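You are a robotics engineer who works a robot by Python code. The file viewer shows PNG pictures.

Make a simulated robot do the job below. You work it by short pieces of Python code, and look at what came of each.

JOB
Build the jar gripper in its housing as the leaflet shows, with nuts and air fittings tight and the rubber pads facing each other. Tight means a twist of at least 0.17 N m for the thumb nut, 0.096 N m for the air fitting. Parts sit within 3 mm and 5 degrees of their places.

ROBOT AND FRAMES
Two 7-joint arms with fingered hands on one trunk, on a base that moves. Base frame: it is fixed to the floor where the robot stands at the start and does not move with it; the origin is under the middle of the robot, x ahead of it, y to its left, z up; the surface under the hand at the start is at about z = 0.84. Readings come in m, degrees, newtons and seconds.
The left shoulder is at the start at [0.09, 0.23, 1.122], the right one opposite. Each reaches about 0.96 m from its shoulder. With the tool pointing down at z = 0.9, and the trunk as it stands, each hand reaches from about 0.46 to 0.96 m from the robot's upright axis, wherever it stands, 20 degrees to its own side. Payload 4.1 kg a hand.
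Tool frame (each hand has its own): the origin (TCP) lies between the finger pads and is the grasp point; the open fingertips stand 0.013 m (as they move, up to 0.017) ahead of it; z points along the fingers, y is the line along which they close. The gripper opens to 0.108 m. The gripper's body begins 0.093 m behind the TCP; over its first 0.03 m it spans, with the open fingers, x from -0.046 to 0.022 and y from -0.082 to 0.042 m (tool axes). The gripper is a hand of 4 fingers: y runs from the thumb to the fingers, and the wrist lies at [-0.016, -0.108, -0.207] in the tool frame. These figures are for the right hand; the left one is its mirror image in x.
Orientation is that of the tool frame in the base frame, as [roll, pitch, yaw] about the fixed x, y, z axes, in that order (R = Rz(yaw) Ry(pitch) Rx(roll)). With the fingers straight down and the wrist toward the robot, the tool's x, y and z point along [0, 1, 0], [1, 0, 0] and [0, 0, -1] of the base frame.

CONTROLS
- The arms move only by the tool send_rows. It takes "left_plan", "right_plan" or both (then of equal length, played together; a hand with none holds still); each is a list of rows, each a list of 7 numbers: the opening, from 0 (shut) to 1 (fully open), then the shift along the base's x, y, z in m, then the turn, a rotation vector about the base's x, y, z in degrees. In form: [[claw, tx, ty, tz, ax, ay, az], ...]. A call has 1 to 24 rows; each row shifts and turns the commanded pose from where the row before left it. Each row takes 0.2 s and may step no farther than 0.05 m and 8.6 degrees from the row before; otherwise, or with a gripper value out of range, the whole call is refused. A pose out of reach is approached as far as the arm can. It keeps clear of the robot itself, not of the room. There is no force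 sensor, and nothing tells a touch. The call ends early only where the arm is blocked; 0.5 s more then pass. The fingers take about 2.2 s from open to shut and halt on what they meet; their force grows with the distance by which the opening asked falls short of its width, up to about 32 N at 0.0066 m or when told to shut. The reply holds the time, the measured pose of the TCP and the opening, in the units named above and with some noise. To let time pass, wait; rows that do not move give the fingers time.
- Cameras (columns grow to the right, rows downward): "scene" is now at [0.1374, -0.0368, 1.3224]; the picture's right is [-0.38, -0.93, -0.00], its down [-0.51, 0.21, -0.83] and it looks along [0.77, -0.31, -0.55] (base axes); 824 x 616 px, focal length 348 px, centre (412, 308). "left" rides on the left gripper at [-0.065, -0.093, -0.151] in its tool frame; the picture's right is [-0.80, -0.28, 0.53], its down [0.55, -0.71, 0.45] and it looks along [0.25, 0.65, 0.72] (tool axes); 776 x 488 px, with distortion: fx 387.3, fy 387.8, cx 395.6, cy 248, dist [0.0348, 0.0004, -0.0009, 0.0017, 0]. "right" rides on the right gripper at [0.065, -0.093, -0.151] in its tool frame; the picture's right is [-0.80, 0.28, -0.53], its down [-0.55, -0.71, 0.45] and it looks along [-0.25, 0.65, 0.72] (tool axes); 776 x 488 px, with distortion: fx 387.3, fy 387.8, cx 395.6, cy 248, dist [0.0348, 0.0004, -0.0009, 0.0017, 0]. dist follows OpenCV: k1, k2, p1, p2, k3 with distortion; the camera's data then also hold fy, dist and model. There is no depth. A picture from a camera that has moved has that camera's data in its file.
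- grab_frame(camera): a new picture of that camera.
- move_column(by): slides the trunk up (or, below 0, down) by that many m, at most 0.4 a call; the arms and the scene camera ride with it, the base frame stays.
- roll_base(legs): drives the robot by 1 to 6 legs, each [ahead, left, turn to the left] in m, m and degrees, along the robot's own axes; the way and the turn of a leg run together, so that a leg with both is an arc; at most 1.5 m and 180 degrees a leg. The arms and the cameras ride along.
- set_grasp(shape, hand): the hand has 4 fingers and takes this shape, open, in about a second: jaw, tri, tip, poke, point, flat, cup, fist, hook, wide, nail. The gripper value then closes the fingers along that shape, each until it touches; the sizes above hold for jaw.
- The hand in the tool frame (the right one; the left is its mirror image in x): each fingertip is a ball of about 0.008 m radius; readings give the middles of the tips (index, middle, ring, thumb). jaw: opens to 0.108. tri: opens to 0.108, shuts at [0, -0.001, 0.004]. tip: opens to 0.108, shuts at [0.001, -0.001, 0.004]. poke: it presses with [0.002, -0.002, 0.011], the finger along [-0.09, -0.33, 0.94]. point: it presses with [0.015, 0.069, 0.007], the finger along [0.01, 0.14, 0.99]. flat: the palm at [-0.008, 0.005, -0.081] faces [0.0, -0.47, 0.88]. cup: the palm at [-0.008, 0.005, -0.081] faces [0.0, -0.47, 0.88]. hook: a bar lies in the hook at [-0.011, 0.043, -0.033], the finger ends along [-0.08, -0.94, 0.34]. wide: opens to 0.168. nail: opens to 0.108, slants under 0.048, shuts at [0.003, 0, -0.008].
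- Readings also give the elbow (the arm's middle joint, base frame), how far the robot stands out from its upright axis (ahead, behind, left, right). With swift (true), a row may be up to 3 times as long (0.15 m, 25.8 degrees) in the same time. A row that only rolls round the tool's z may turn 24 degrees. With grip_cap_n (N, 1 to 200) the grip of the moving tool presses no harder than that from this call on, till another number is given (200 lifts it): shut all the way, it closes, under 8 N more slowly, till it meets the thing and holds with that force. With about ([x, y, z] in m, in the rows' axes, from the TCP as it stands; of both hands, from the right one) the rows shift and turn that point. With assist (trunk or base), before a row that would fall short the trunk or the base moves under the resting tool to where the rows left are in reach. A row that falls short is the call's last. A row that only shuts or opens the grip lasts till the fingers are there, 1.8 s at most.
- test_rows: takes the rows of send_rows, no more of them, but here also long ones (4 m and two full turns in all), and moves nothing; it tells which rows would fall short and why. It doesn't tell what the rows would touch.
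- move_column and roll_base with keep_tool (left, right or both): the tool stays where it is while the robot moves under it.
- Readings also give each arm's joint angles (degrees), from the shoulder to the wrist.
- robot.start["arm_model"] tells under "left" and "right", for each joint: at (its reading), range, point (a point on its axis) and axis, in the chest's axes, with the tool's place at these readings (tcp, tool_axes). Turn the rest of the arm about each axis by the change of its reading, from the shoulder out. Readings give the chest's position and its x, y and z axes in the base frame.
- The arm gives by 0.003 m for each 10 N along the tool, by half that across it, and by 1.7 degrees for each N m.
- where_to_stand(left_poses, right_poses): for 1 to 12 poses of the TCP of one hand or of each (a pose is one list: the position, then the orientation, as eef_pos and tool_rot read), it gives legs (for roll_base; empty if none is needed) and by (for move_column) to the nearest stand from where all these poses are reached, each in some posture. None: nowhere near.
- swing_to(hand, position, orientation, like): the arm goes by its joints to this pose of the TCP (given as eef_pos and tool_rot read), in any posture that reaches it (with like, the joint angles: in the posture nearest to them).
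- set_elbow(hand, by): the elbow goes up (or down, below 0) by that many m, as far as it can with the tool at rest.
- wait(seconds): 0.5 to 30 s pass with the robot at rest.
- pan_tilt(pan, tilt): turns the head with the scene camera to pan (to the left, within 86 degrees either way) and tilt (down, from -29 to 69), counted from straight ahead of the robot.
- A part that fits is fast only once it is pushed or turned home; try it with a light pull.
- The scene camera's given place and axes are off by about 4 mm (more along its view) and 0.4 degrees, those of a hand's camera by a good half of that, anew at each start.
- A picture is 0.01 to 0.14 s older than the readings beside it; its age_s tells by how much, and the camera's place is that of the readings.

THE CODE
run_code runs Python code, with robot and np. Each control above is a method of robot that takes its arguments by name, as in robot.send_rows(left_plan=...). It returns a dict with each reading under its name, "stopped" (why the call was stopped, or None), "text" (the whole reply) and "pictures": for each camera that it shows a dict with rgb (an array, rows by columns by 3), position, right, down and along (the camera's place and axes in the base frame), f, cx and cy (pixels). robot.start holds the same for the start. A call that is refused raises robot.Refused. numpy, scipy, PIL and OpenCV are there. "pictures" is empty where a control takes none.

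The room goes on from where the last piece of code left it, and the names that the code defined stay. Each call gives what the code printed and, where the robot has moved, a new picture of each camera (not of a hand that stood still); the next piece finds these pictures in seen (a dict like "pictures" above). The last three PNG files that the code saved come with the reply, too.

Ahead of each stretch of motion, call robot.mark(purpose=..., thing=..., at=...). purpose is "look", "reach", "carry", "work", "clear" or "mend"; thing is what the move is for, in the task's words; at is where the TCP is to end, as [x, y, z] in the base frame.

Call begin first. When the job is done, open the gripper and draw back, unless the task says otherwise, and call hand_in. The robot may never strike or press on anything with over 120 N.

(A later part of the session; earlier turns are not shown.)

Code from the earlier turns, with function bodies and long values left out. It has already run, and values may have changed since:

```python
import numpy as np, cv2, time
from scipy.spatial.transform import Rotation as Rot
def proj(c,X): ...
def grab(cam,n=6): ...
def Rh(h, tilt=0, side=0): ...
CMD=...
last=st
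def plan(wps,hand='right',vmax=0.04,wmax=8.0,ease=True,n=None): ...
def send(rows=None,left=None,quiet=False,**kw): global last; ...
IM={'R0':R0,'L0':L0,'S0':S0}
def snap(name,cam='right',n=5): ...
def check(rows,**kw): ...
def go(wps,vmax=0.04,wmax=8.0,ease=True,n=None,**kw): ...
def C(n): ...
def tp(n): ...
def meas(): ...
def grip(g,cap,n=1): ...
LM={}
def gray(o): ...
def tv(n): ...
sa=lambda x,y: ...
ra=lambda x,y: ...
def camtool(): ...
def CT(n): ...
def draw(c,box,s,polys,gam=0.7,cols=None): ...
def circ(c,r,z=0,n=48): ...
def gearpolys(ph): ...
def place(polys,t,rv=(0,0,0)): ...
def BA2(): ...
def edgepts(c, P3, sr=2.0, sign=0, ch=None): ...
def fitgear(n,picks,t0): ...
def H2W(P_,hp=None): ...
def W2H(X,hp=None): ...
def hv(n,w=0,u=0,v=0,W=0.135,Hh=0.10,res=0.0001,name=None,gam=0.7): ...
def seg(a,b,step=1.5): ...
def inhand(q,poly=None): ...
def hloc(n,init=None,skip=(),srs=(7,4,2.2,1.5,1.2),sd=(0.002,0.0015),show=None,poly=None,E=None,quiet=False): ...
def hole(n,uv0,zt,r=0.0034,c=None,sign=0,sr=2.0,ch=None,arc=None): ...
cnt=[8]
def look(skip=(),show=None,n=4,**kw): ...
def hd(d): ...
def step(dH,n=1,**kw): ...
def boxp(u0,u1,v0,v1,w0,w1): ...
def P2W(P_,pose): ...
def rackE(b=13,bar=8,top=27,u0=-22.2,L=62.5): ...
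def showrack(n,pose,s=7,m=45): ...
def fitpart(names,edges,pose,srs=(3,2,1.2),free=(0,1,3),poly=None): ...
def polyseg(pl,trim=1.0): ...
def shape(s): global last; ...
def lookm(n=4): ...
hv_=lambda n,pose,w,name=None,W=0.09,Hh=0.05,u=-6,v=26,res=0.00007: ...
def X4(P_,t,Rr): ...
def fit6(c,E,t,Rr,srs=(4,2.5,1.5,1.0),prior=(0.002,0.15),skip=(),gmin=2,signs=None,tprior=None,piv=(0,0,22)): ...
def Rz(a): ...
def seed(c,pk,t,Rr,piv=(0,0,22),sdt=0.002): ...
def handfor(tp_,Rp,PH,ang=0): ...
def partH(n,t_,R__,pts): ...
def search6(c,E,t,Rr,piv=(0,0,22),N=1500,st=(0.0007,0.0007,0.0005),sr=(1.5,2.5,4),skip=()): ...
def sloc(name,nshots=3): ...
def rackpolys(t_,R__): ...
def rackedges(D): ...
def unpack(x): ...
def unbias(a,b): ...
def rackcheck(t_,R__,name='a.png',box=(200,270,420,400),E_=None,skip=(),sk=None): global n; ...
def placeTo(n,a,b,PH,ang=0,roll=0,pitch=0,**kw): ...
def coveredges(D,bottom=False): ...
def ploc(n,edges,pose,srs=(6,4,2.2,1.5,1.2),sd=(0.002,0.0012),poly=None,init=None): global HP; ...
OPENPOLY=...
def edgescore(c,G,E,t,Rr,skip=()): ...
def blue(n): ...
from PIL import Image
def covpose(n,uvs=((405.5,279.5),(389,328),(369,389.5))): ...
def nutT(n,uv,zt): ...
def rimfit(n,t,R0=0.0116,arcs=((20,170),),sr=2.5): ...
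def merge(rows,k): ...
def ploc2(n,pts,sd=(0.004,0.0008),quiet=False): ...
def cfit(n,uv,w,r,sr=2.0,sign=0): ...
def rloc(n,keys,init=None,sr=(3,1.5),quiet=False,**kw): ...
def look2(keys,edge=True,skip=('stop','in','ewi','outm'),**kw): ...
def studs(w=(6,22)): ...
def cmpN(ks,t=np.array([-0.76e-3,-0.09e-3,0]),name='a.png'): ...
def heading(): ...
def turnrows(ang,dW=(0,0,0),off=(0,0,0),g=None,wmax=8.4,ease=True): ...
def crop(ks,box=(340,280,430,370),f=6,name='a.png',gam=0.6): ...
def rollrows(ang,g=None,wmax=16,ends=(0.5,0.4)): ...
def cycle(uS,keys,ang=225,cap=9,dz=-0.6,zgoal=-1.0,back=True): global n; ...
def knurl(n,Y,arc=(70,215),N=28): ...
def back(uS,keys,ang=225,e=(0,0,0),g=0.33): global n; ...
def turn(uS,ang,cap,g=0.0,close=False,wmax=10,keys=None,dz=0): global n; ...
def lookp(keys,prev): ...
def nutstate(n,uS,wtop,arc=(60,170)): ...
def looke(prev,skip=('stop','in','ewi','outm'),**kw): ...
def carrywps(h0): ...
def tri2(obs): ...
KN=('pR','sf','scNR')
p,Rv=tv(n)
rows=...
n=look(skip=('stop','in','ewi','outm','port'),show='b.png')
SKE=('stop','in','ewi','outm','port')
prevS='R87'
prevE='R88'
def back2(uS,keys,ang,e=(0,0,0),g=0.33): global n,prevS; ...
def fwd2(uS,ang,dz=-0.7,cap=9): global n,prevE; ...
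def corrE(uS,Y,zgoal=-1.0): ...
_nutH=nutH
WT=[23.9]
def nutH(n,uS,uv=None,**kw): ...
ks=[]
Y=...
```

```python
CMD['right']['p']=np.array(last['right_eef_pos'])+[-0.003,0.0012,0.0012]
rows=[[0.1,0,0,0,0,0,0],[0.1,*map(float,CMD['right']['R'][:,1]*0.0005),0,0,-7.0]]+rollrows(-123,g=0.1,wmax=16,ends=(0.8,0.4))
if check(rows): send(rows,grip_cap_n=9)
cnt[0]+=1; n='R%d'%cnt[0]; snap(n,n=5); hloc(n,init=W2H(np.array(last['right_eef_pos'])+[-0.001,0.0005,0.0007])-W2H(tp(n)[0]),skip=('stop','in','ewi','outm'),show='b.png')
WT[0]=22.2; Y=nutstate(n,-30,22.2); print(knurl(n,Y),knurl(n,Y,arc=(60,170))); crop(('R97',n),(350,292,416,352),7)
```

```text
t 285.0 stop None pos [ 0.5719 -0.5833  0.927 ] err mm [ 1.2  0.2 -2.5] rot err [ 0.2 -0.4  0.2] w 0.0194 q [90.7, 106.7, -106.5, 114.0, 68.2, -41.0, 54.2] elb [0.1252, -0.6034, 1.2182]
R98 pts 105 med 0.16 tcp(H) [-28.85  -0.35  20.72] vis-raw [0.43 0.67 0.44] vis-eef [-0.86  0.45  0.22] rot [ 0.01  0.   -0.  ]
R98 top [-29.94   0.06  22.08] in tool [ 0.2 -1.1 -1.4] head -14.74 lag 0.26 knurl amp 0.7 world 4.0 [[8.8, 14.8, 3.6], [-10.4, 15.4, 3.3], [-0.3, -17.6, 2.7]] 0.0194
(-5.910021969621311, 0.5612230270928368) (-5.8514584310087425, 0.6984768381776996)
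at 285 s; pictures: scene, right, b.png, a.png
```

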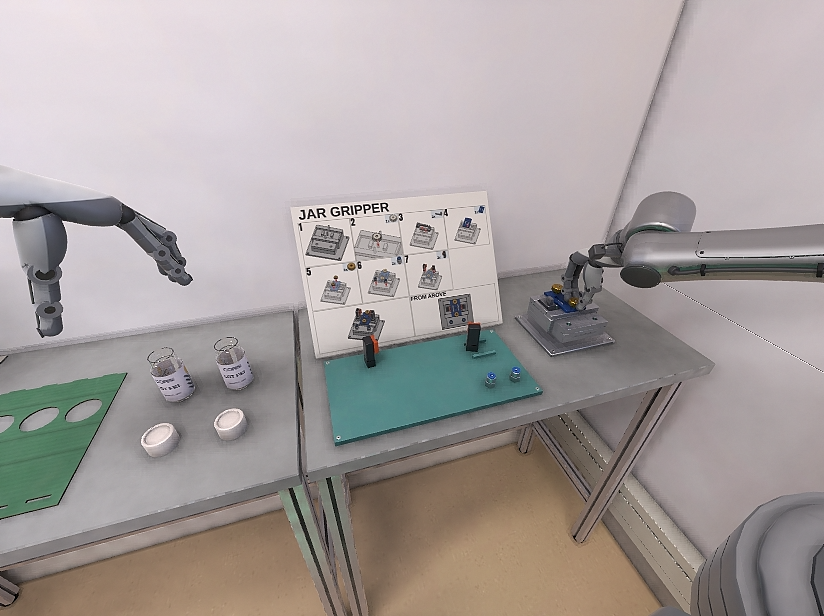

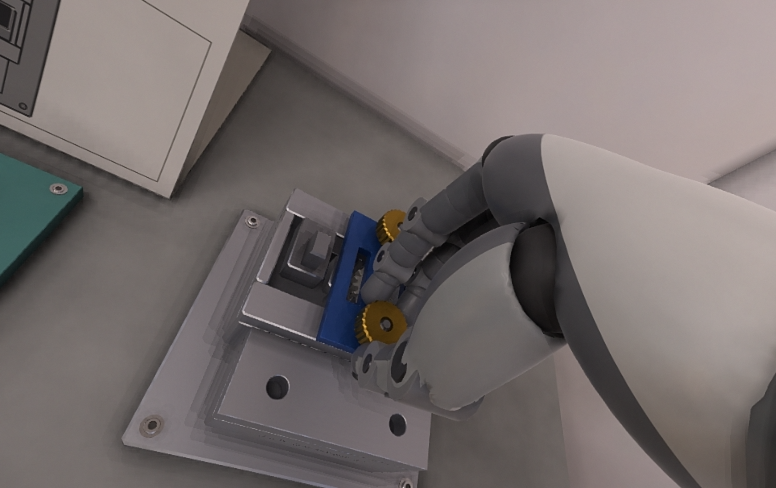

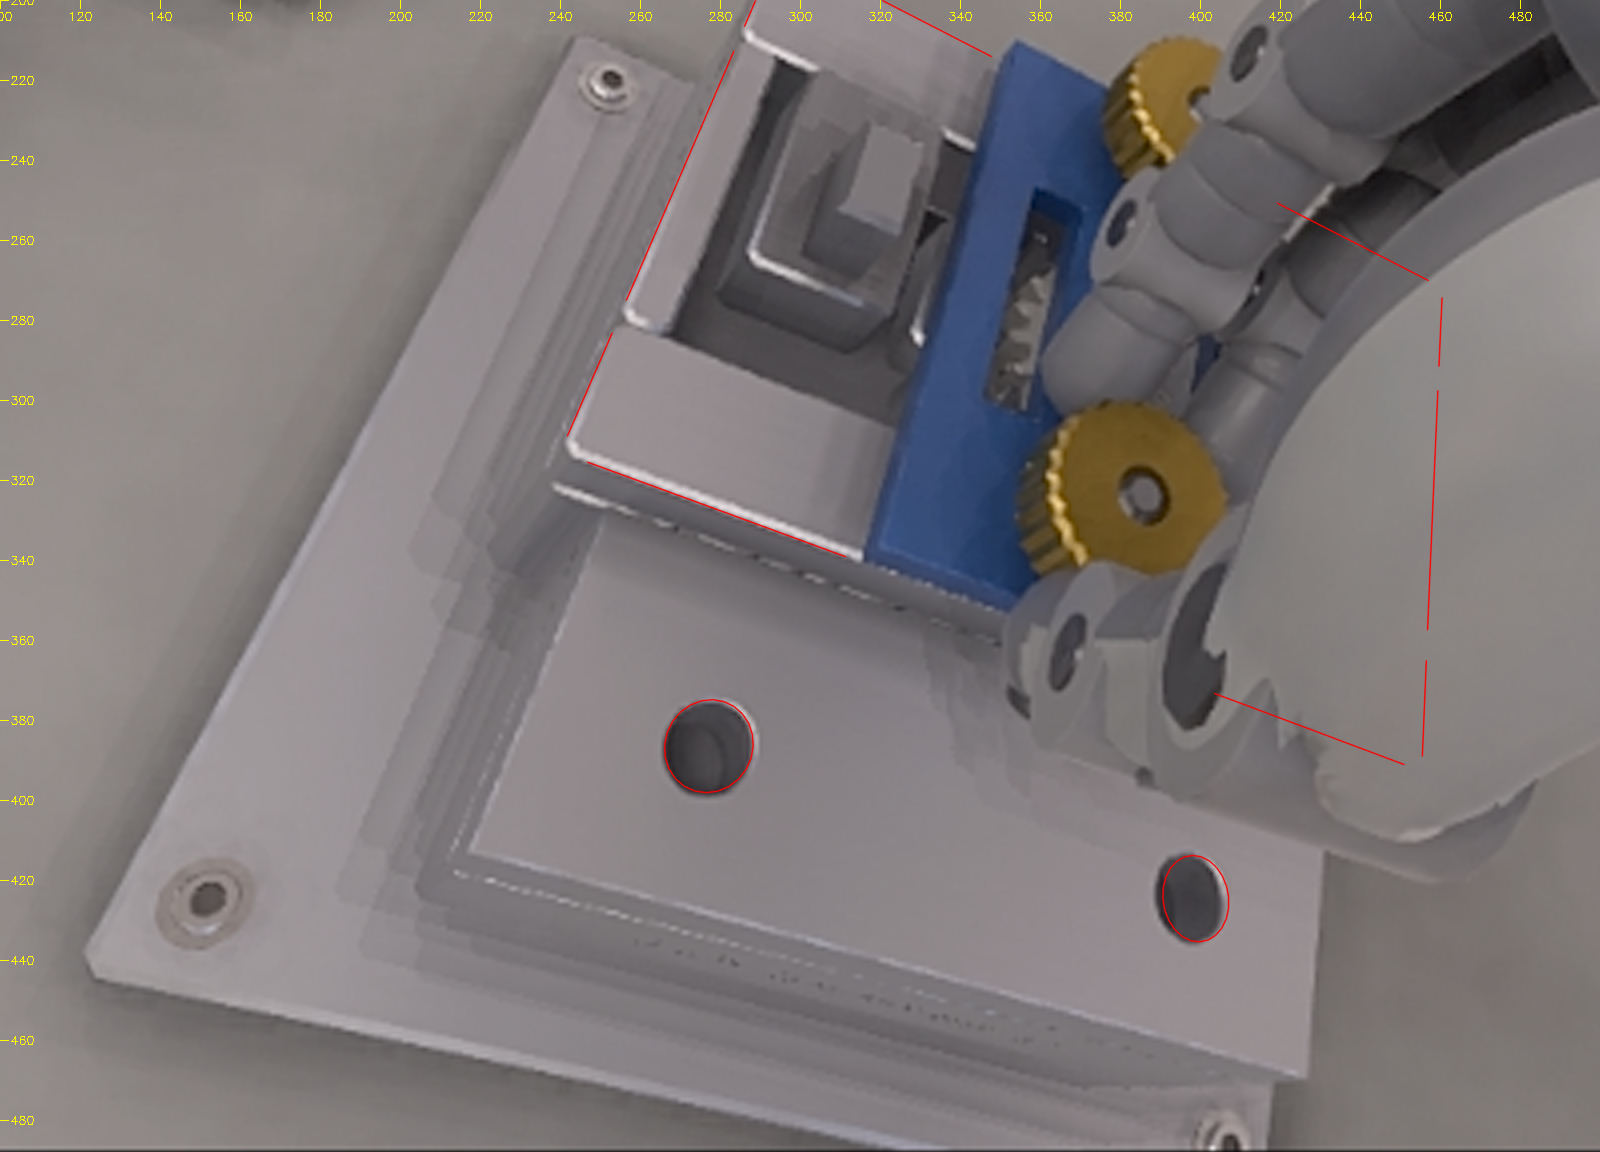

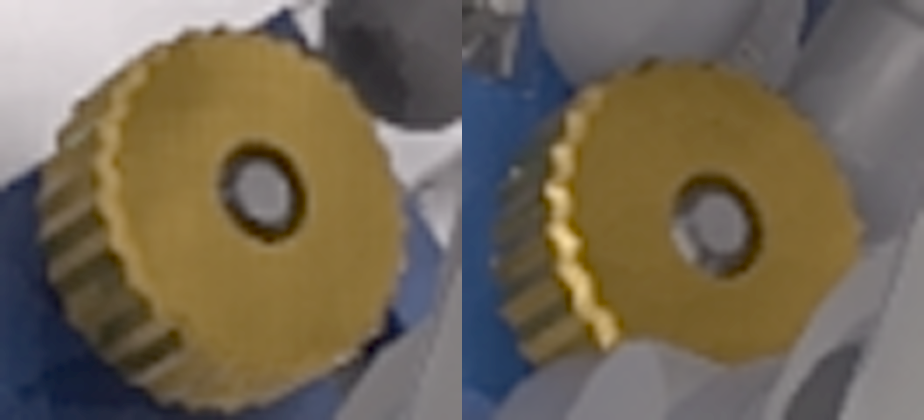

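```python
def tighten(uS,cap=30,maxn=9,laggoal=1.0):
    global n
    def st():
        uv=proj(C(n),H2W((uS,0,22.1))[None])[0]; Y=_nutH(n,uS,uv=uv,quiet=True); p,Rv=tv(n); h=np.degrees(np.arctan2(Rv[1,1],Rv[0,1])); k=knurl(n,Y,arc=(60,170)); return (H2W(Y)-p)@Rv*1e3,h-heading(),k[0]
    t,lag,k=st(); big=True; slip=0; ks=[n]; first=True
    for i in range(maxn):
        d=CMD['right']['R'][:,0]*np.clip(t[0]*0.35,-1.2,0.3)*1e-3
        rows=([[0.0,0,0,0,0,0,0]] if first else [])+[[0.0,*map(float,d),0,0,-8.0]]+([[0.0,0,0,0,0,0,-9.0]] if big else []); first=False
        send(rows,grip_cap_n=cap,quiet=True)
        n=looke(n,skip=('stop','in','ewi','outm')); nutstate(n,uS,22.1); ks.append(n)
        t,lag,k1=st(); dk=(k-k1+3)%(360/28)-3; k=k1; print('    slip in hand',round(dk,1),last['right_tool_rot'])
        if abs(dk)>2 or lag>0.6: big=False
        if not big: slip+=max(dk,0)
        if lag>=laggoal and slip>8 or slip>22: break
    return ks
ks=tighten(-30); crop(ks[-4:],(345,280,425,360),5)
```

```text
R99 top [-29.89   0.06  22.28] in tool [ 0.2 -0.5 -1.2] head -31.38 lag 0.62 knurl amp 0.38 world 5.2 [[10.4, 14.2, 4.4], [-10.2, 14.4, 3.0], [0.3, -15.0, 3.2]] 0.0153
    slip in hand 5.0 [179.9, -0.6, 58.6]
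R100 top [-29.91   0.04  22.39] in tool [ 0.6 -0.4 -1. ] head -39.24 lag 0.76 knurl amp 0.33 world 1.1 [[10.5, 13.8, 3.6], [-8.2, 14.8, 3.5], [0.3, -15.0, 3.2]] 0.0147
    slip in hand 3.7 [179.8, -0.4, 50.7]
R101 top [-29.79   0.06  22.28] in tool [ 0.1  0.  -0.8] head -47.2 lag 0.8 knurl amp 0.48 world 8.6 [[10.5, 13.8, 3.6], [-8.2, 14.8, 3.5], [0.3, -15.0, 3.2]] 0.0148
    slip in hand 2.6 [179.8, -0.5, 42.7]
R102 top [-29.9    0.01  22.45] in tool [-0.7  0.5 -0.5] head -55.13 lag 0.87 knurl amp 0.42 world 3.7 [[10.5, 13.8, 3.6], [-10.0, 15.8, 3.9], [0.3, -15.0, 3.2]] 0.0149
    slip in hand 3.0 [179.9, -0.8, 35.0]
R103 top [-29.81  -0.01  22.32] in tool [-3.4  0.5 -0.6] head -63.22 lag 0.78 knurl amp 0.29 world 4.0 [[9.3, 11.8, 3.1], [-9.7, 16.6, 4.3], [-0.2, -14.8, 2.7]] 0.0149
    slip in hand 8.4 [179.7, -0.4, 26.8]
at 289 s; pictures: scene, right, a.png
```

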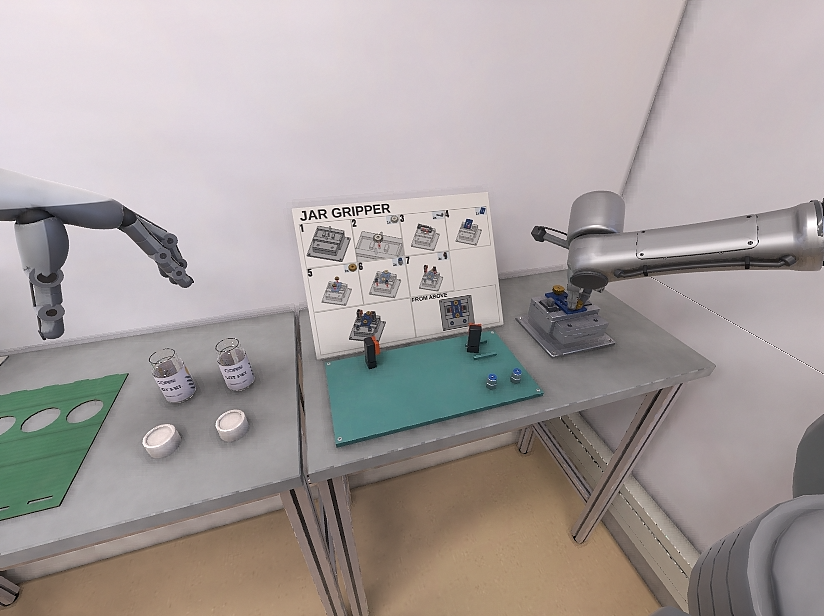

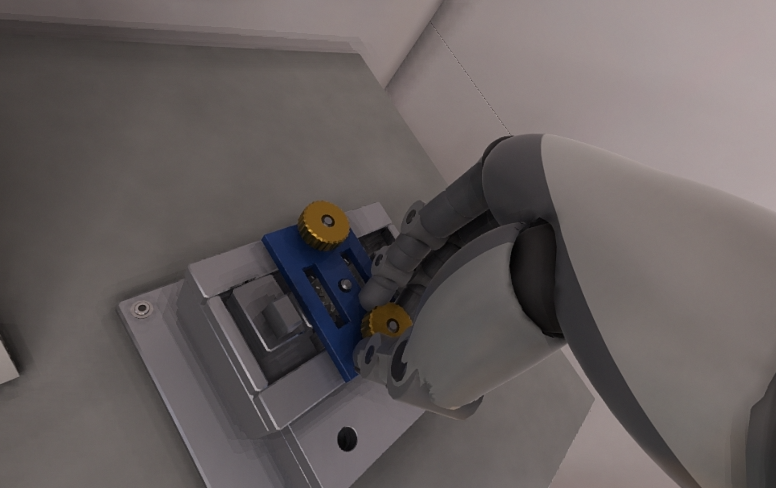

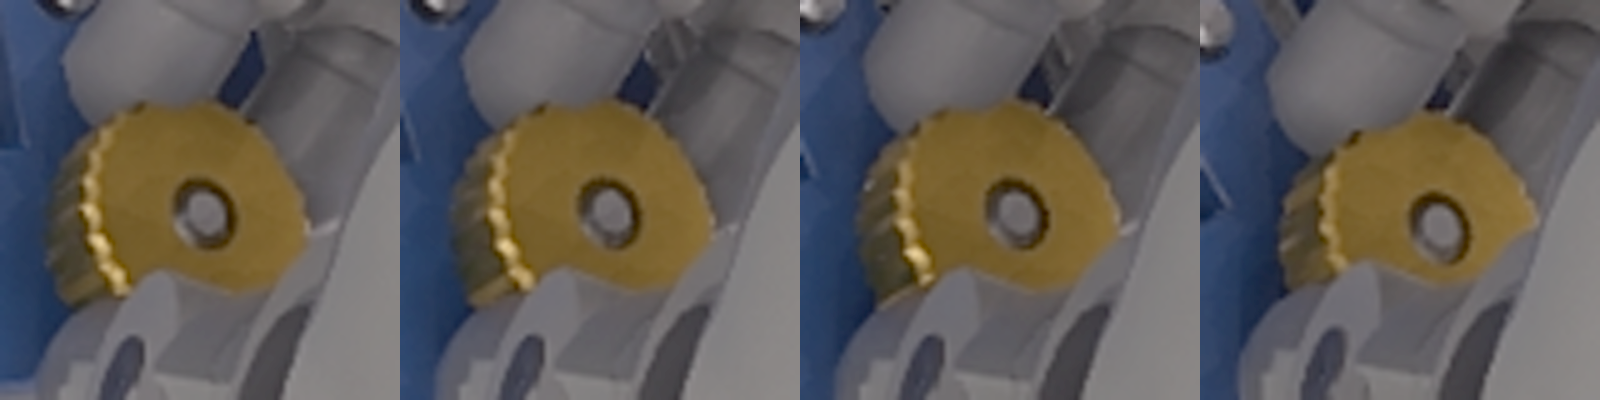

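```python
for i in range(2):
    d=-CMD['right']['R'][:,0]*0.0011
    send([[0.0,*map(float,d),0,0,-8.0]],grip_cap_n=32,quiet=True)
    n=looke(n,skip=('stop','in','ewi','outm')); Y=nutstate(n,-30,22.2); ks.append(n); print('   ',last['right_tool_rot'])
crop(ks[-4:],(345,280,425,360),5)
```

```text
R104 top [-29.9   -0.02  22.03] in tool [-1.9 -0.1 -0.5] head -71.47 lag 0.53 knurl amp 0.34 world 4.9 [[10.1, 13.4, 4.9], [-4.0, 17.4, 4.4], [0.3, -15.8, 1.5]] 0.0139
    [179.9, -0.5, 18.5]
R105 top [-29.82  -0.06  22.09] in tool [-0.8  0.3 -0.4] head -79.32 lag 0.68 knurl amp 0.3 world 3.2 [[10.0, 13.4, 3.3], [-7.5, 15.3, 3.9], [0.7, -14.5, 2.0]] 0.014
    [180.0, -0.3, 10.6]
at 290 s; pictures: scene, right, a.png
```

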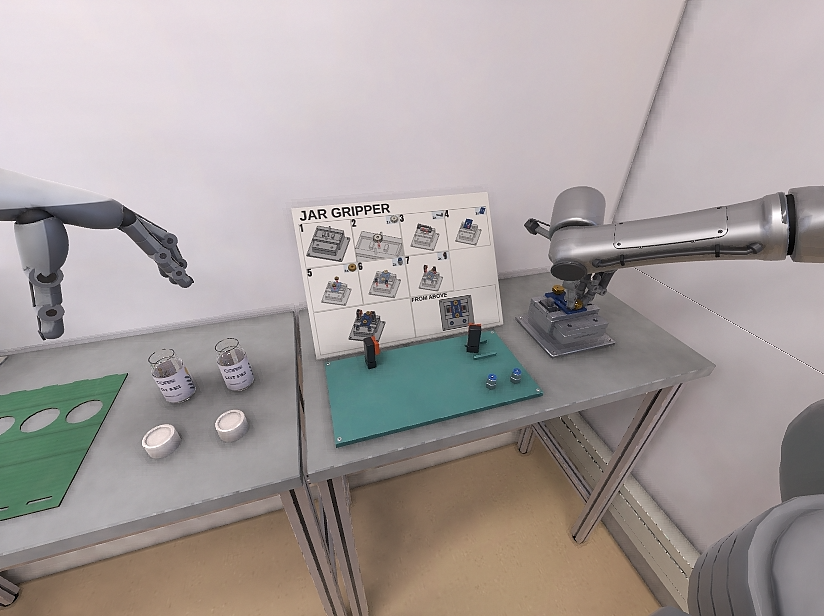

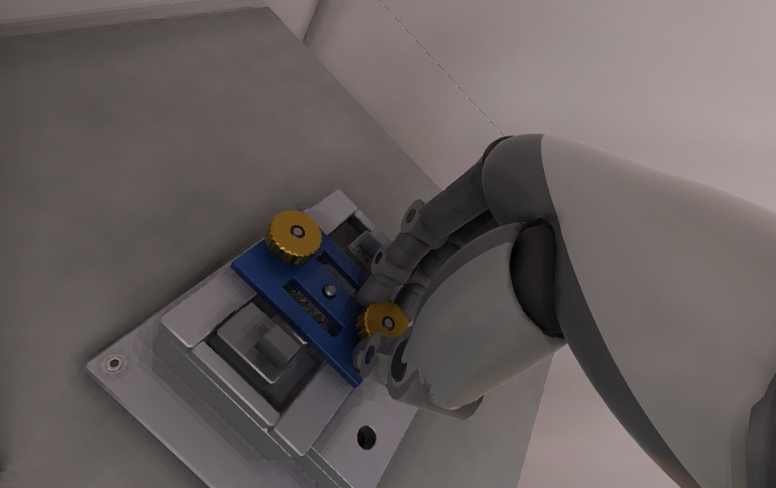

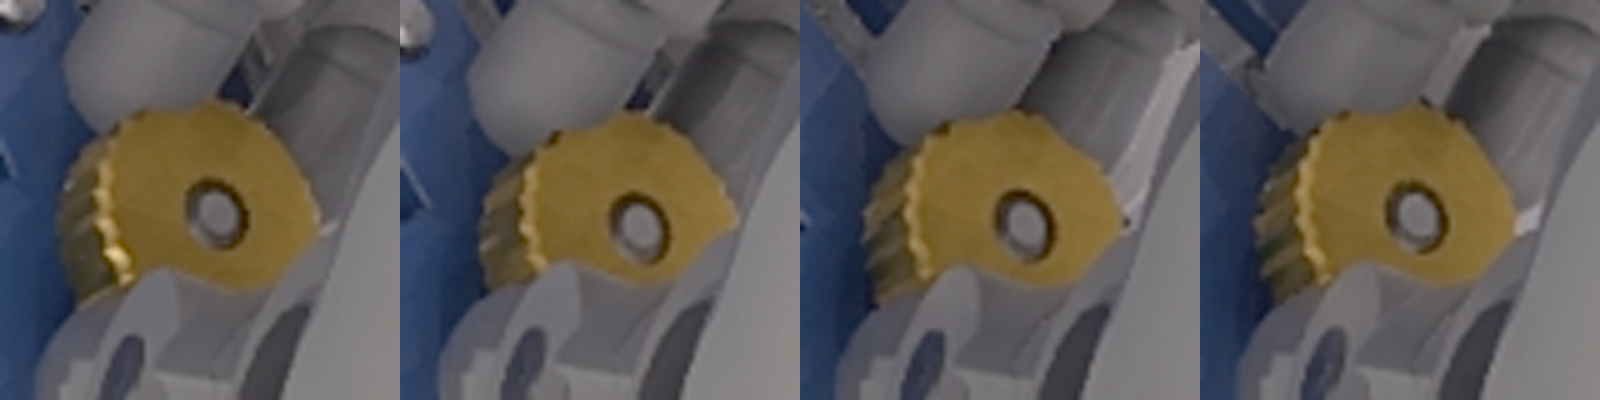

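```python
robot.mark(purpose='clear',thing='thumb nut',at=[0.565,-0.575,0.96])
n0=n
send([[0.36,0,0,0,0,0,0]],grip_cap_n=9)
n=looke(n,skip=('stop','in','ewi','outm')); Y=nutstate(n,-30,22.2)
print(np.degrees(Rot.from_matrix(tv(n)[1]@tv(n0)[1].T).as_rotvec()),(tv(n)[0]-tv(n0)[0])*1e3)
print(np.degrees(Rot.from_matrix(tp(n)[1]@tp(n0)[1].T).as_rotvec()))
def zc(k,X,half=28,f=12,gam=0.6):
    q=proj(C(k),np.array(X)[None])[0].round().astype(int); im=cv2.copyMakeBorder(IM[k]['rgb'],60,60,60,60,cv2.BORDER_CONSTANT); q=q+60
    return (255*(cv2.resize(im[q[1]-half:q[1]+half,q[0]-half:q[0]+half],None,fx=f,fy=f,interpolation=cv2.INTER_CUBIC)/255.)**gam).astype(np.uint8)
F1=np.array([0.4919,-0.335,0.8743]); F2=np.array([0.4876,-0.3848,0.8743])
best=[]
for k in IM:
    if k[0]!='R': continue
    for nm,F in (('f1',F1),('f2',F2)):
        try: c=C(k)
        except Exception: continue
        q=proj(c,(F-[0,0,0.01])[None])[0]; d=np.linalg.norm(c['position']-F)
        if (F-c['position'])@c['along']>0 and 25<q[0]<750 and 25<q[1]<465 and not inhand(q[None],OPENPOLY)[0]: best.append((round(d,3),k,nm))
best.sort(); print(best[:12])
sel=[b for b in best][:2]+[(0,'R88','f2'),(0,'R58','f2')]
Image.fromarray(np.hstack([zc(k,(F1 if nm=='f1' else F2)-[0,0,0.012],34,6) for d,k,nm in sel])).save('a.png')
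```

```text
t 291.9 stop None pos [ 0.569  -0.5844  0.9272] err mm [ 0.3 -0.2 -2.3] rot err [-0.1 -0.   0.3] w 0.0403 q [94.9, 93.1, -108.2, 112.6, 66.4, -84.3, 121.0] elb [0.2164, -0.5782, 1.2268]
R106 top [-29.97  -0.01  22.06] in tool [ 1.8 -1.9 -0.5] head -79.74 lag 0.26 knurl amp 0.94 world 4.6 [[8.6, 26.6, 4.1], [-9.1, 26.6, 3.6], [-2.9, -28.0, 3.5]] 0.0403
[-0.2101  0.2695 -0.4167] [-2.3721 -2.5764 -0.181 ]
[-0.2026  0.2674 -0.442 ]
[(np.float64(0.284), 'R29', 'f1'), (np.float64(0.33), 'R1', 'f1'), (np.float64(0.332), 'R1', 'f2'), (np.float64(0.349), 'R64', 'f2'), (np.float64(0.349), 'R70', 'f2'), (np.float64(0.349), 'R72', 'f2'), (np.float64(0.349), 'R74', 'f2'), (np.float64(0.35), 'R66', 'f2'), (np.float64(0.35), 'R68', 'f2'), (np.float64(0.351), 'R62', 'f2'), (np.float64(0.364), 'R59', 'f2'), (np.float64(0.365), 'R58', 'f2')]
at 292 s; pictures: scene, right, a.png
```

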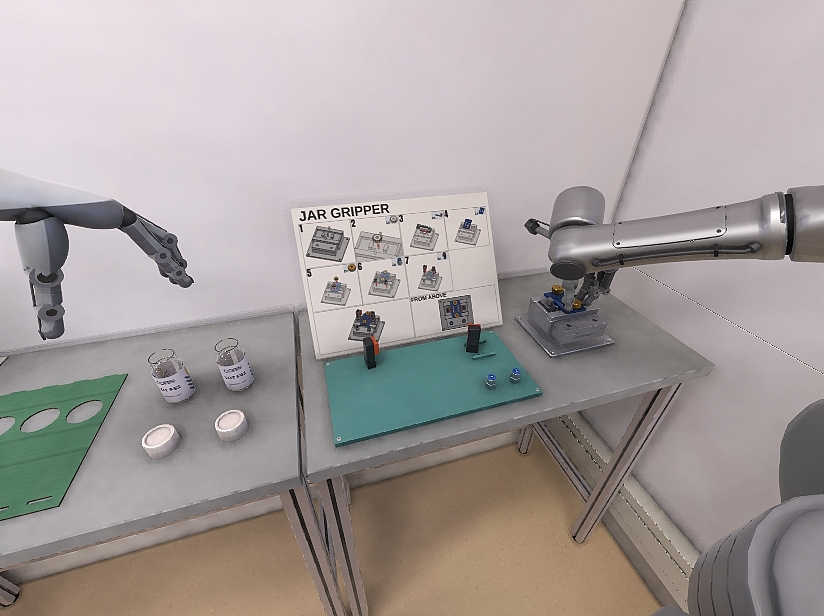

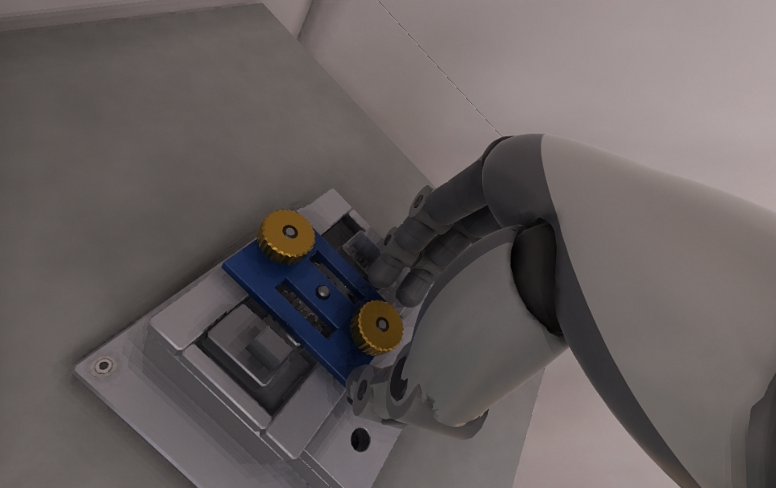

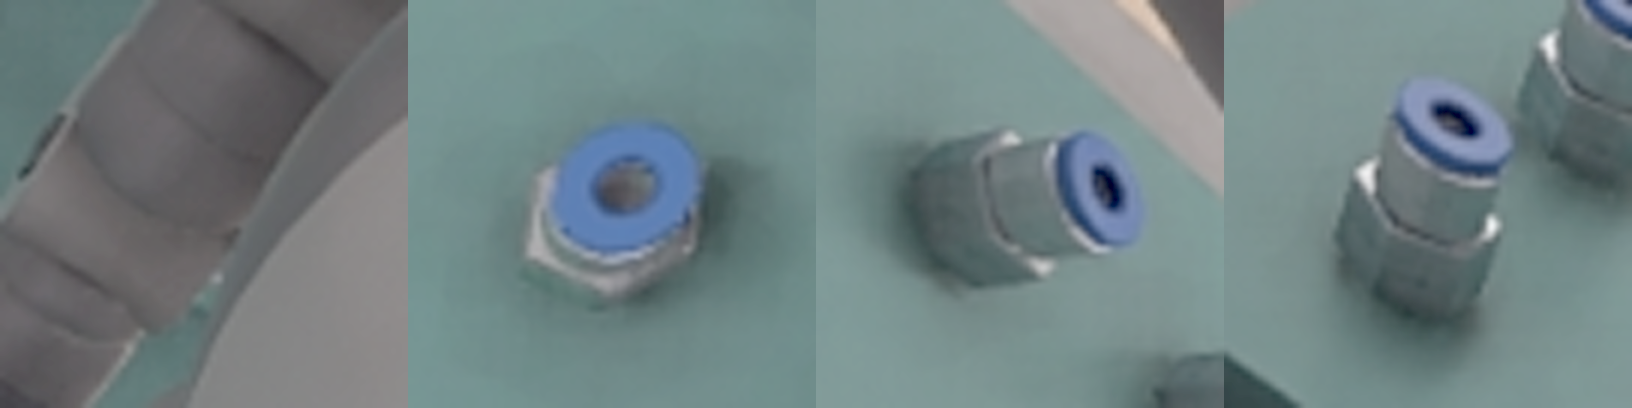

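```python
def bluec(k):
    c=C(k); im=c['rgb'].astype(np.float32); v=np.clip(2.5*(im[...,2]-0.75*im[...,1]),0,255).astype(np.uint8); return dict(c,rgb=np.dstack([v]*3))
obs={'f1':[],'f2':[]}
for k in ('R1','R58','R64','R74','R88','R90','R84','R89'):
    for nm,F in (('f1',F1),('f2',F2)):
        c=C(k); q=proj(c,F[None])[0]
        if not(15<q[0]<760 and 8<q[1]<480): continue
        im=c['rgb'].astype(np.float32); x0,y0=np.round(q).astype(int); best=None
        # dark bore centre inside the blue ring
        t,r=hole(k,q,F[2],0.003,c=c,sr=2.5); q2=proj(c,t[None])[0]
        print(k,nm,q.round(1),q2.round(1),t.round(4),round(r*1e3,2))
        if 2.4<r*1e3<3.8: obs[nm].append((k,q2))
for nm in obs: print(nm,tri2(obs[nm]))
def hexp(c,af,z,a): return np.array([[c[0]+af/np.sqrt(3)*np.cos(np.radians(a+60*i)),c[1]+af/np.sqrt(3)*np.sin(np.radians(a+60*i)),z] for i in range(7)])
out=[]
for k in ('R64','R88','R89'):
    F=tri2(obs['f2']); q=proj(C(k),(F-[0,0,0.013])[None])[0].round().astype(int)
    out.append(draw(C(k),(q[0]-30,max(0,q[1]-30),q[0]+30,max(0,q[1]-30)+60),9,[circ(F,0.0075,F[2],48),circ(F,0.009,F[2]-0.012,48),circ(F,0.009,F[2]-0.022,48),circ(F,0.0045,0.851,24)]))
Image.fromarray(np.hstack(out)).save('a.png')
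```

```text
R1 f1 [158.9 377.6] [159.  377.4] [ 0.4921 -0.335   0.8743] 3.46
R1 f2 [224.6 409.7] [224.8 409.8] [ 0.4876 -0.385   0.8743] 3.37
R58 f1 [286.2  26.7] [286.5  24.4] [ 0.4908 -0.3318  0.8743] 3.06
R58 f2 [257.2  48.1] [257.1  45.4] [ 0.4863 -0.382   0.8743] 3.24
R64 f2 [199.6  28.2] [199.1  25.4] [ 0.4865 -0.3824  0.8743] 3.28
R74 f2 [198.   26.5] [196.6  27.4] [ 0.4873 -0.3865  0.8743] 2.25
R88 f1 [618.9 444. ] [620.8 443.1] [ 0.4898 -0.3326  0.8743] 3.0
R88 f2 [576.3 406. ] [578.2 404.9] [ 0.4854 -0.3827  0.8743] 3.16
R90 f1 [624.2 464.8] [622.6 466.4] [ 0.4943 -0.337   0.8743] 3.88
R90 f2 [580.4 422.4] [874.9 150.3] [ 18.2175 -12.6366   0.8743] 21761.1
R84 f1 [448.6 162.1] [449.  160.7] [ 0.4907 -0.3328  0.8743] 3.11
R84 f2 [420.4 171.7] [420.6 169.9] [ 0.4861 -0.3828  0.8743] 3.19
R89 f1 [456.5 149.1] [456.3 147.7] [ 0.4905 -0.3336  0.8743] 3.07
R89 f2 [428.1 157.7] [428.  156.3] [ 0.4863 -0.3835  0.8743] 3.21
f1 [ 0.4913 -0.3351  0.8759]
f2 [ 0.4869 -0.3848  0.8759]
at 292 s; pictures: a.png
```

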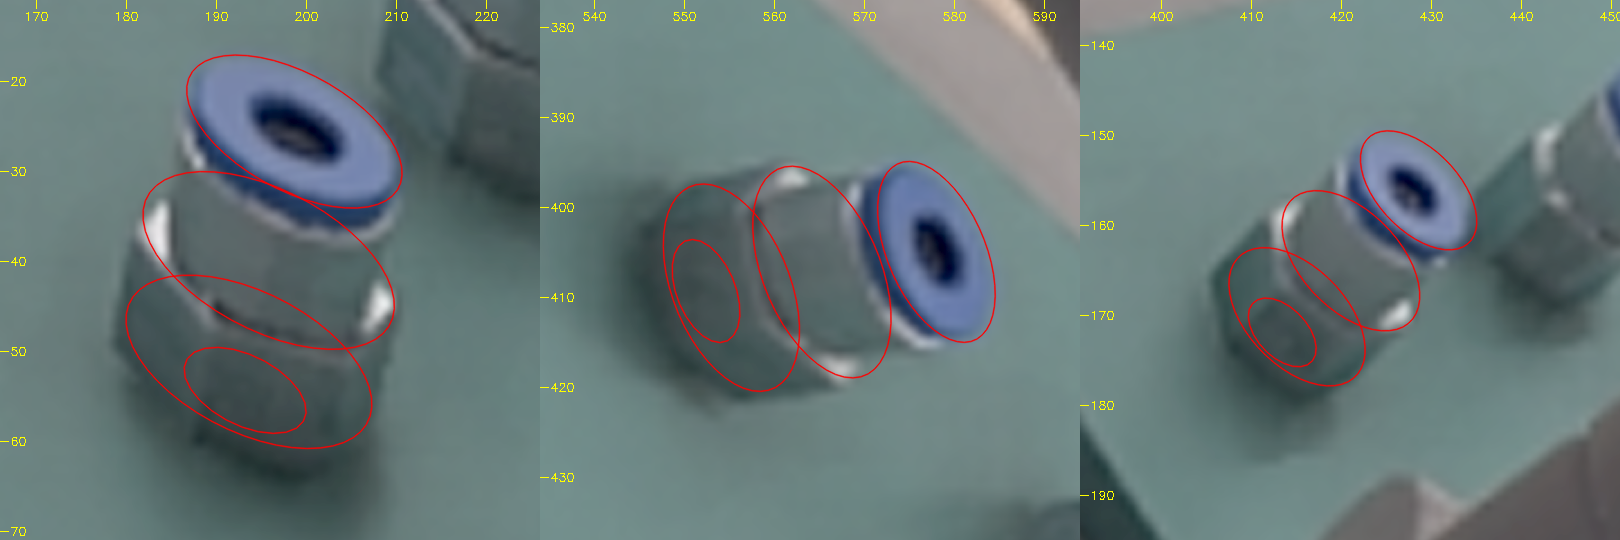

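```python
F1=tri2(obs['f1']); F2=tri2(obs['f2'])
p=tv(n)[0]; CMD['right']['p']=p
hF=10
wps=[(p+[0,0,0.022],None,0.34),((0.555,-0.56,0.962),Rh(-62),0.32),((0.50,-0.42,0.945),Rh(hF-10),0.3),((F2[0],F2[1]-0.002,0.915),Rh(hF),0.3),((F2[0],F2[1],0.898),Rh(hF),0.3)]
rows=plan(wps,vmax=0.03,wmax=8.4); print(len(rows))
robot.mark(purpose='reach',thing='air fitting',at=[float(F2[0]),float(F2[1]),0.8745])
if check(rows): send(rows)
LM.pop('fit1',None); LM.pop('fit2',None)
n=lookm(); print(last['right_fingertips'])
Image.fromarray(draw(C(n),(300,270,430,400),7,[circ(F2,0.0075,F2[2],48),circ(F2,0.009,F2[2]-0.0125,48),circ(F2,0.009,0.851,48)])).save('a.png')
```

```text
14
t 295.9 stop None pos [ 0.4888 -0.3851  0.8976] err mm [ 1.9 -0.3 -0.4] rot err [ 0.3 -0.1  0.4] w 0.0342 q [85.0, 108.4, -105.4, 142.4, 48.4, -39.4, 62.6] elb [0.1145, -0.6033, 1.2158]
R107 n 6 ['port1'] rms 0.07 tcp raw [ 0.4896 -0.3854  0.8979] vis-raw mm [-0.71  0.49  0.78] rot [-0.01 -0.01 -0.03]
tcp [ 0.4889 -0.3849  0.8987] vis-eef [0.06 0.2  1.08]
[[0.0094, 0.0237, 0.0036], [-0.0102, 0.0242, 0.0042], [-0.0267, -0.0085, -0.059], [-0.0023, -0.0248, 0.0035]]
at 296 s; pictures: scene, right, a.png
```

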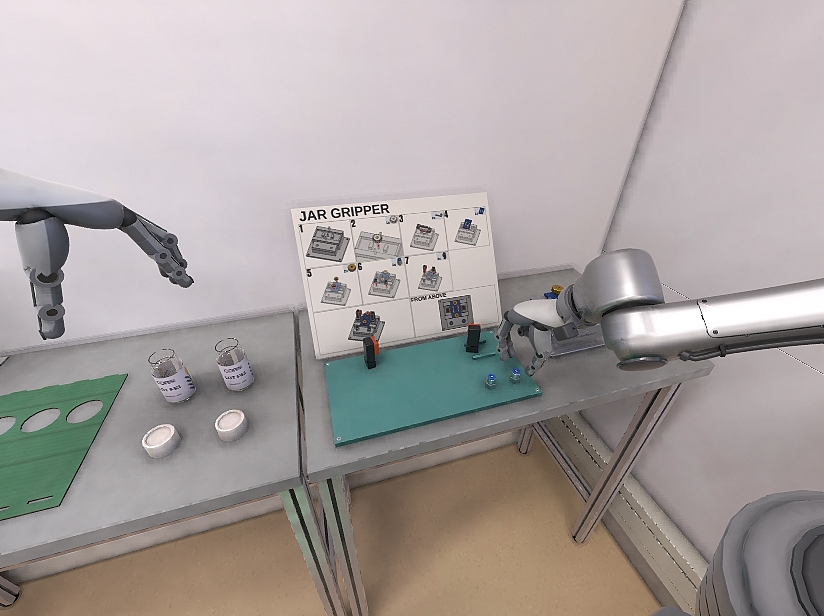

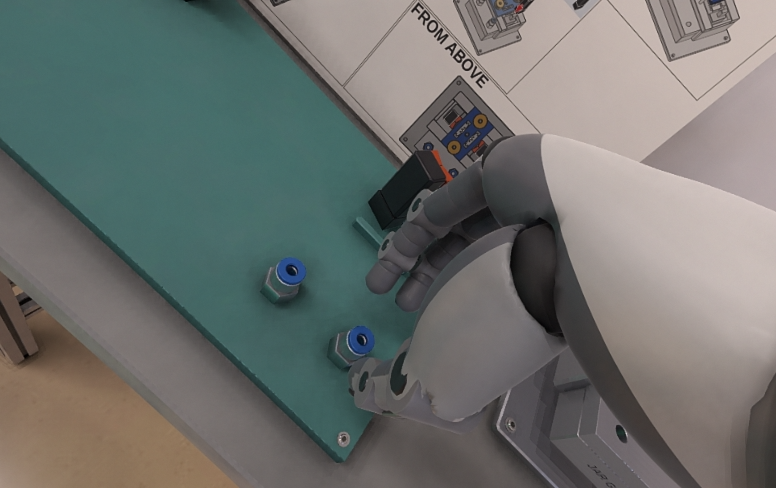

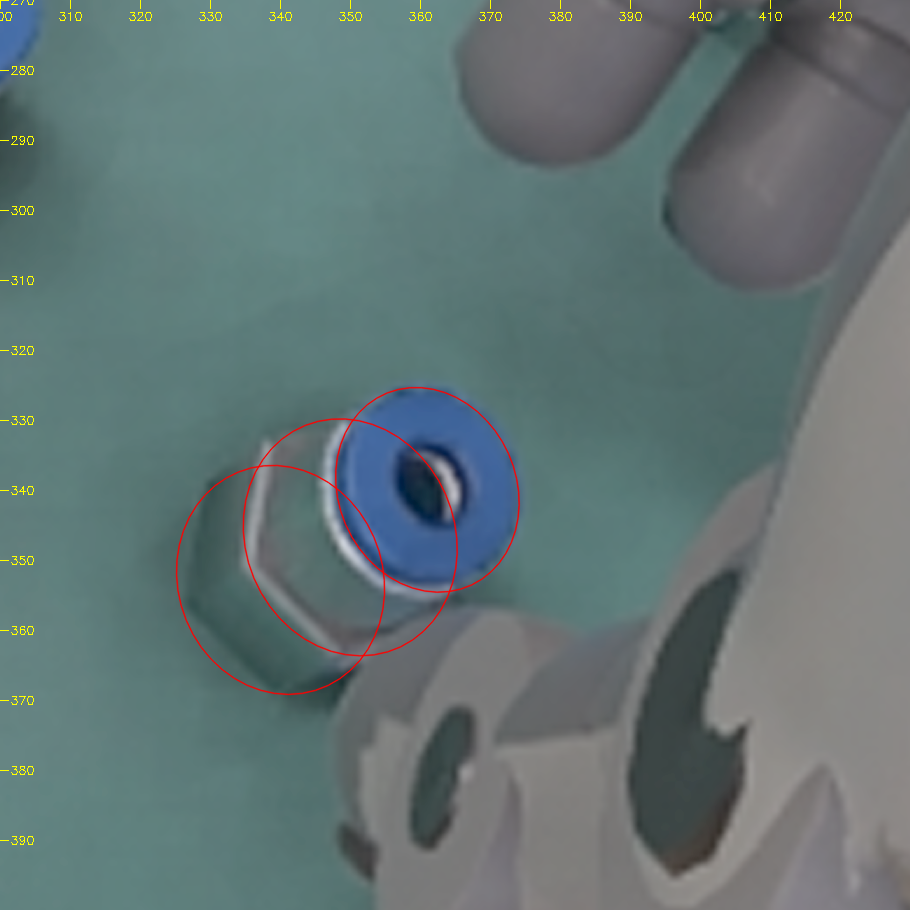

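```python
t,r=hole(n,(361.5,339.3),F2[2],0.003,c=C(n),sr=1.5); print(t,r)
CMD['right']['p']=tv(n)[0]
Tg=t-Rh(hF)@np.array([-0.0003,0.0012,0]); 
go([((Tg[0],Tg[1],0.887),None,0.26),((Tg[0],Tg[1],0.8746),None,0.22)],vmax=0.008)
grip(0.0,9)
n=lookm()
zt=tv(n)[0][2]-F2[2]
def fitT(n,uv,zt,quiet=False):
    c=CT(n); im=c['rgb'].astype(np.float32); cb=dict(c,rgb=np.dstack([np.clip(2.5*(im[...,2]-0.8*im[...,0]),0,255).astype(np.uint8)]*3))
    t,r=hole(n,uv,zt,0.003,c=cb,sr=2.0)
    if not quiet: print('fitting bore in tool',(t*1e3).round(2),round(r*1e3,2))
    return t
tF=fitT(n,proj(CT(n),np.array([[0,0.001,zt]]))[0],zt)
def drawF(k,t,f=8,box=(340,280,430,370)): return draw(CT(k),box,f,[circ(t,0.007,t[2],48),circ(t,0.003,t[2],48),circ(t,0.009,t[2]+0.0125,48),circ(t,0.009,t[2]+0.023,48)])
Image.fromarray(drawF(n,tF,10)).save('a.png')
```

```text
[ 0.4868 -0.3847  0.8759] 0.0025655935322379812
t 297.4 stop None pos [ 0.4862 -0.385   0.8746] err mm [ 0.6 -0.4  0. ] rot err [ 0.3 -0.1  0.4] w 0.0248 q [81.2, 107.0, -107.0, 141.6, 40.7, -37.2, 67.4] elb [0.1233, -0.603, 1.2116]
t 299.6 stop None pos [ 0.486  -0.3855  0.8746] err mm [ 0.4 -0.9  0. ] rot err [ 0.2 -0.3  0.4] w 0.0058 q [81.1, 107.2, -107.0, 141.7, 40.4, -37.2, 67.5] elb [0.1209, -0.6024, 1.2101]
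[[0.0091, 0.01, 0.0058], [-0.0095, 0.0128, 0.0043], [-0.0266, -0.0066, -0.07], [0.0017, -0.0119, 0.0027]]
R108 n 4 [] rms 0.07 tcp raw [ 0.4864 -0.3851  0.8743] vis-raw mm [0.09 0.22 0.05] rot [ 0. -0.  0.]
tcp [ 0.4865 -0.3849  0.8743] vis-eef [ 0.45  0.58 -0.29]
fitting bore in tool [ 0.17  0.62 -1.61] 2.86
at 300 s; pictures: scene, right, a.png
```

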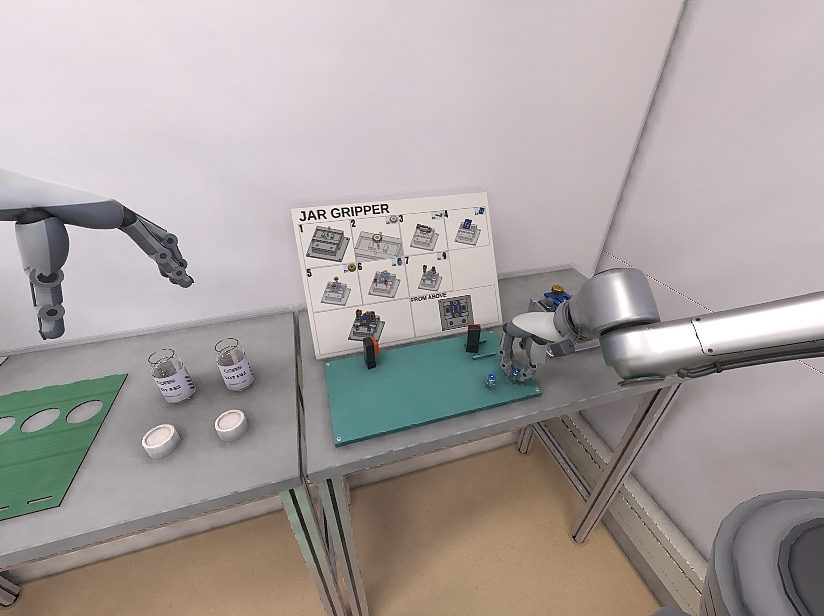

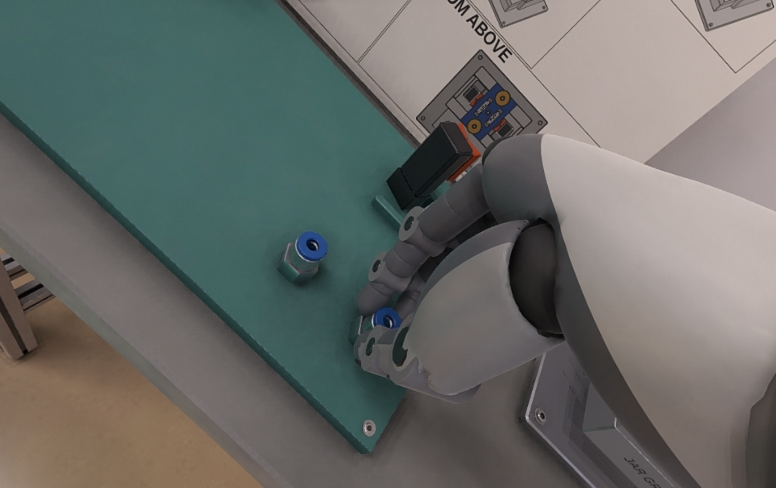

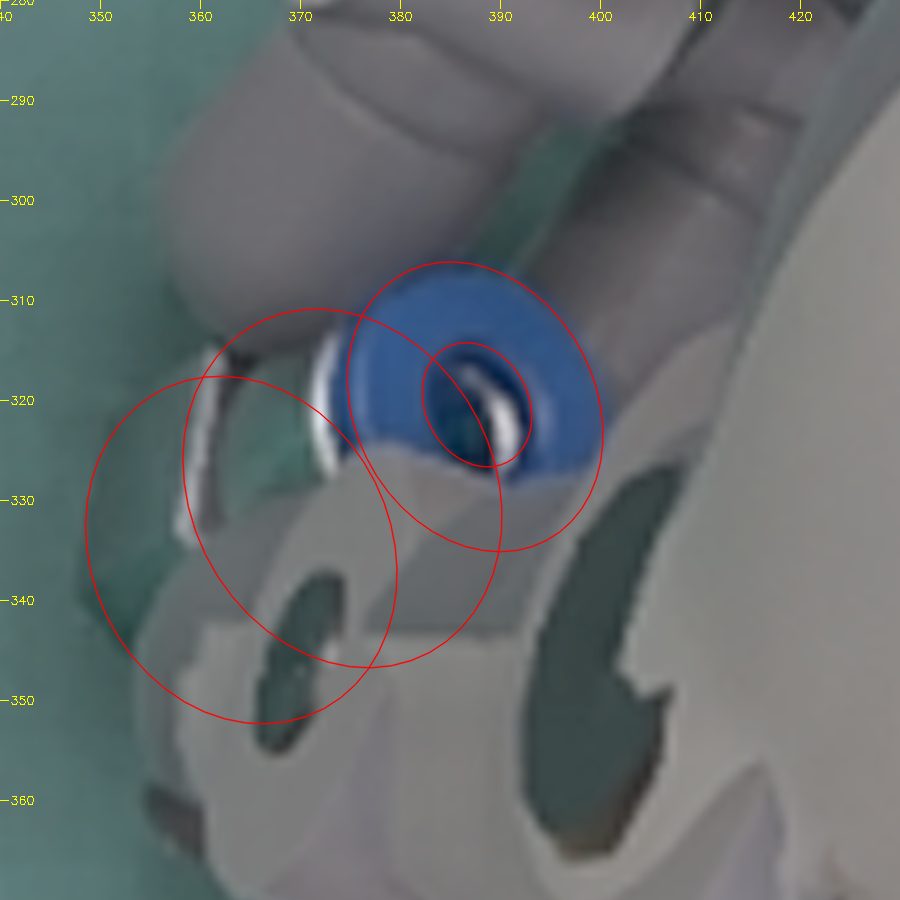

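```python
CMD['right']['p']=tv(n)[0]; nF0=n
robot.mark(purpose='carry',thing='air fitting',at=[float(x) for x in H2W((-62.3,-32.2,18))])
send([[0.0,0,0,d,0,0,0] for d in (0.004,0.007,0.009,0.012)])
n=lookm(); print(last['right_fingertips'])
crop((nF0,n),(335,290,415,360),9)
s=grab('scene',8); Image.fromarray(cv2.resize(s['rgb'][330:400,480:550],None,fx=12,fy=12,interpolation=cv2.INTER_CUBIC)).save('b.png')
```

```text
t 300.9 stop None pos [ 0.4847 -0.3845  0.9051] err mm [-1.8  0.4 -1.2] rot err [ 0.3 -0.1  0.4] w 0.0069 q [84.8, 109.3, -103.5, 143.2, 50.6, -40.3, 61.4] elb [0.1077, -0.6049, 1.2172]
R109 n 9 ['mat_nr', 'port1'] rms 0.19 tcp raw [ 0.4857 -0.3843  0.9065] vis-raw mm [-0.27  0.66  0.11] rot [-0.07 -0.03  0.07]
tcp [ 0.4854 -0.3836  0.9066] vis-eef [0.72 0.9  1.52]
[[0.0093, 0.0096, 0.0043], [-0.0095, 0.0118, 0.0039], [-0.0266, -0.0039, -0.071], [0.0012, -0.0107, 0.0032]]
at 301 s; pictures: scene, right, a.png, b.png
```

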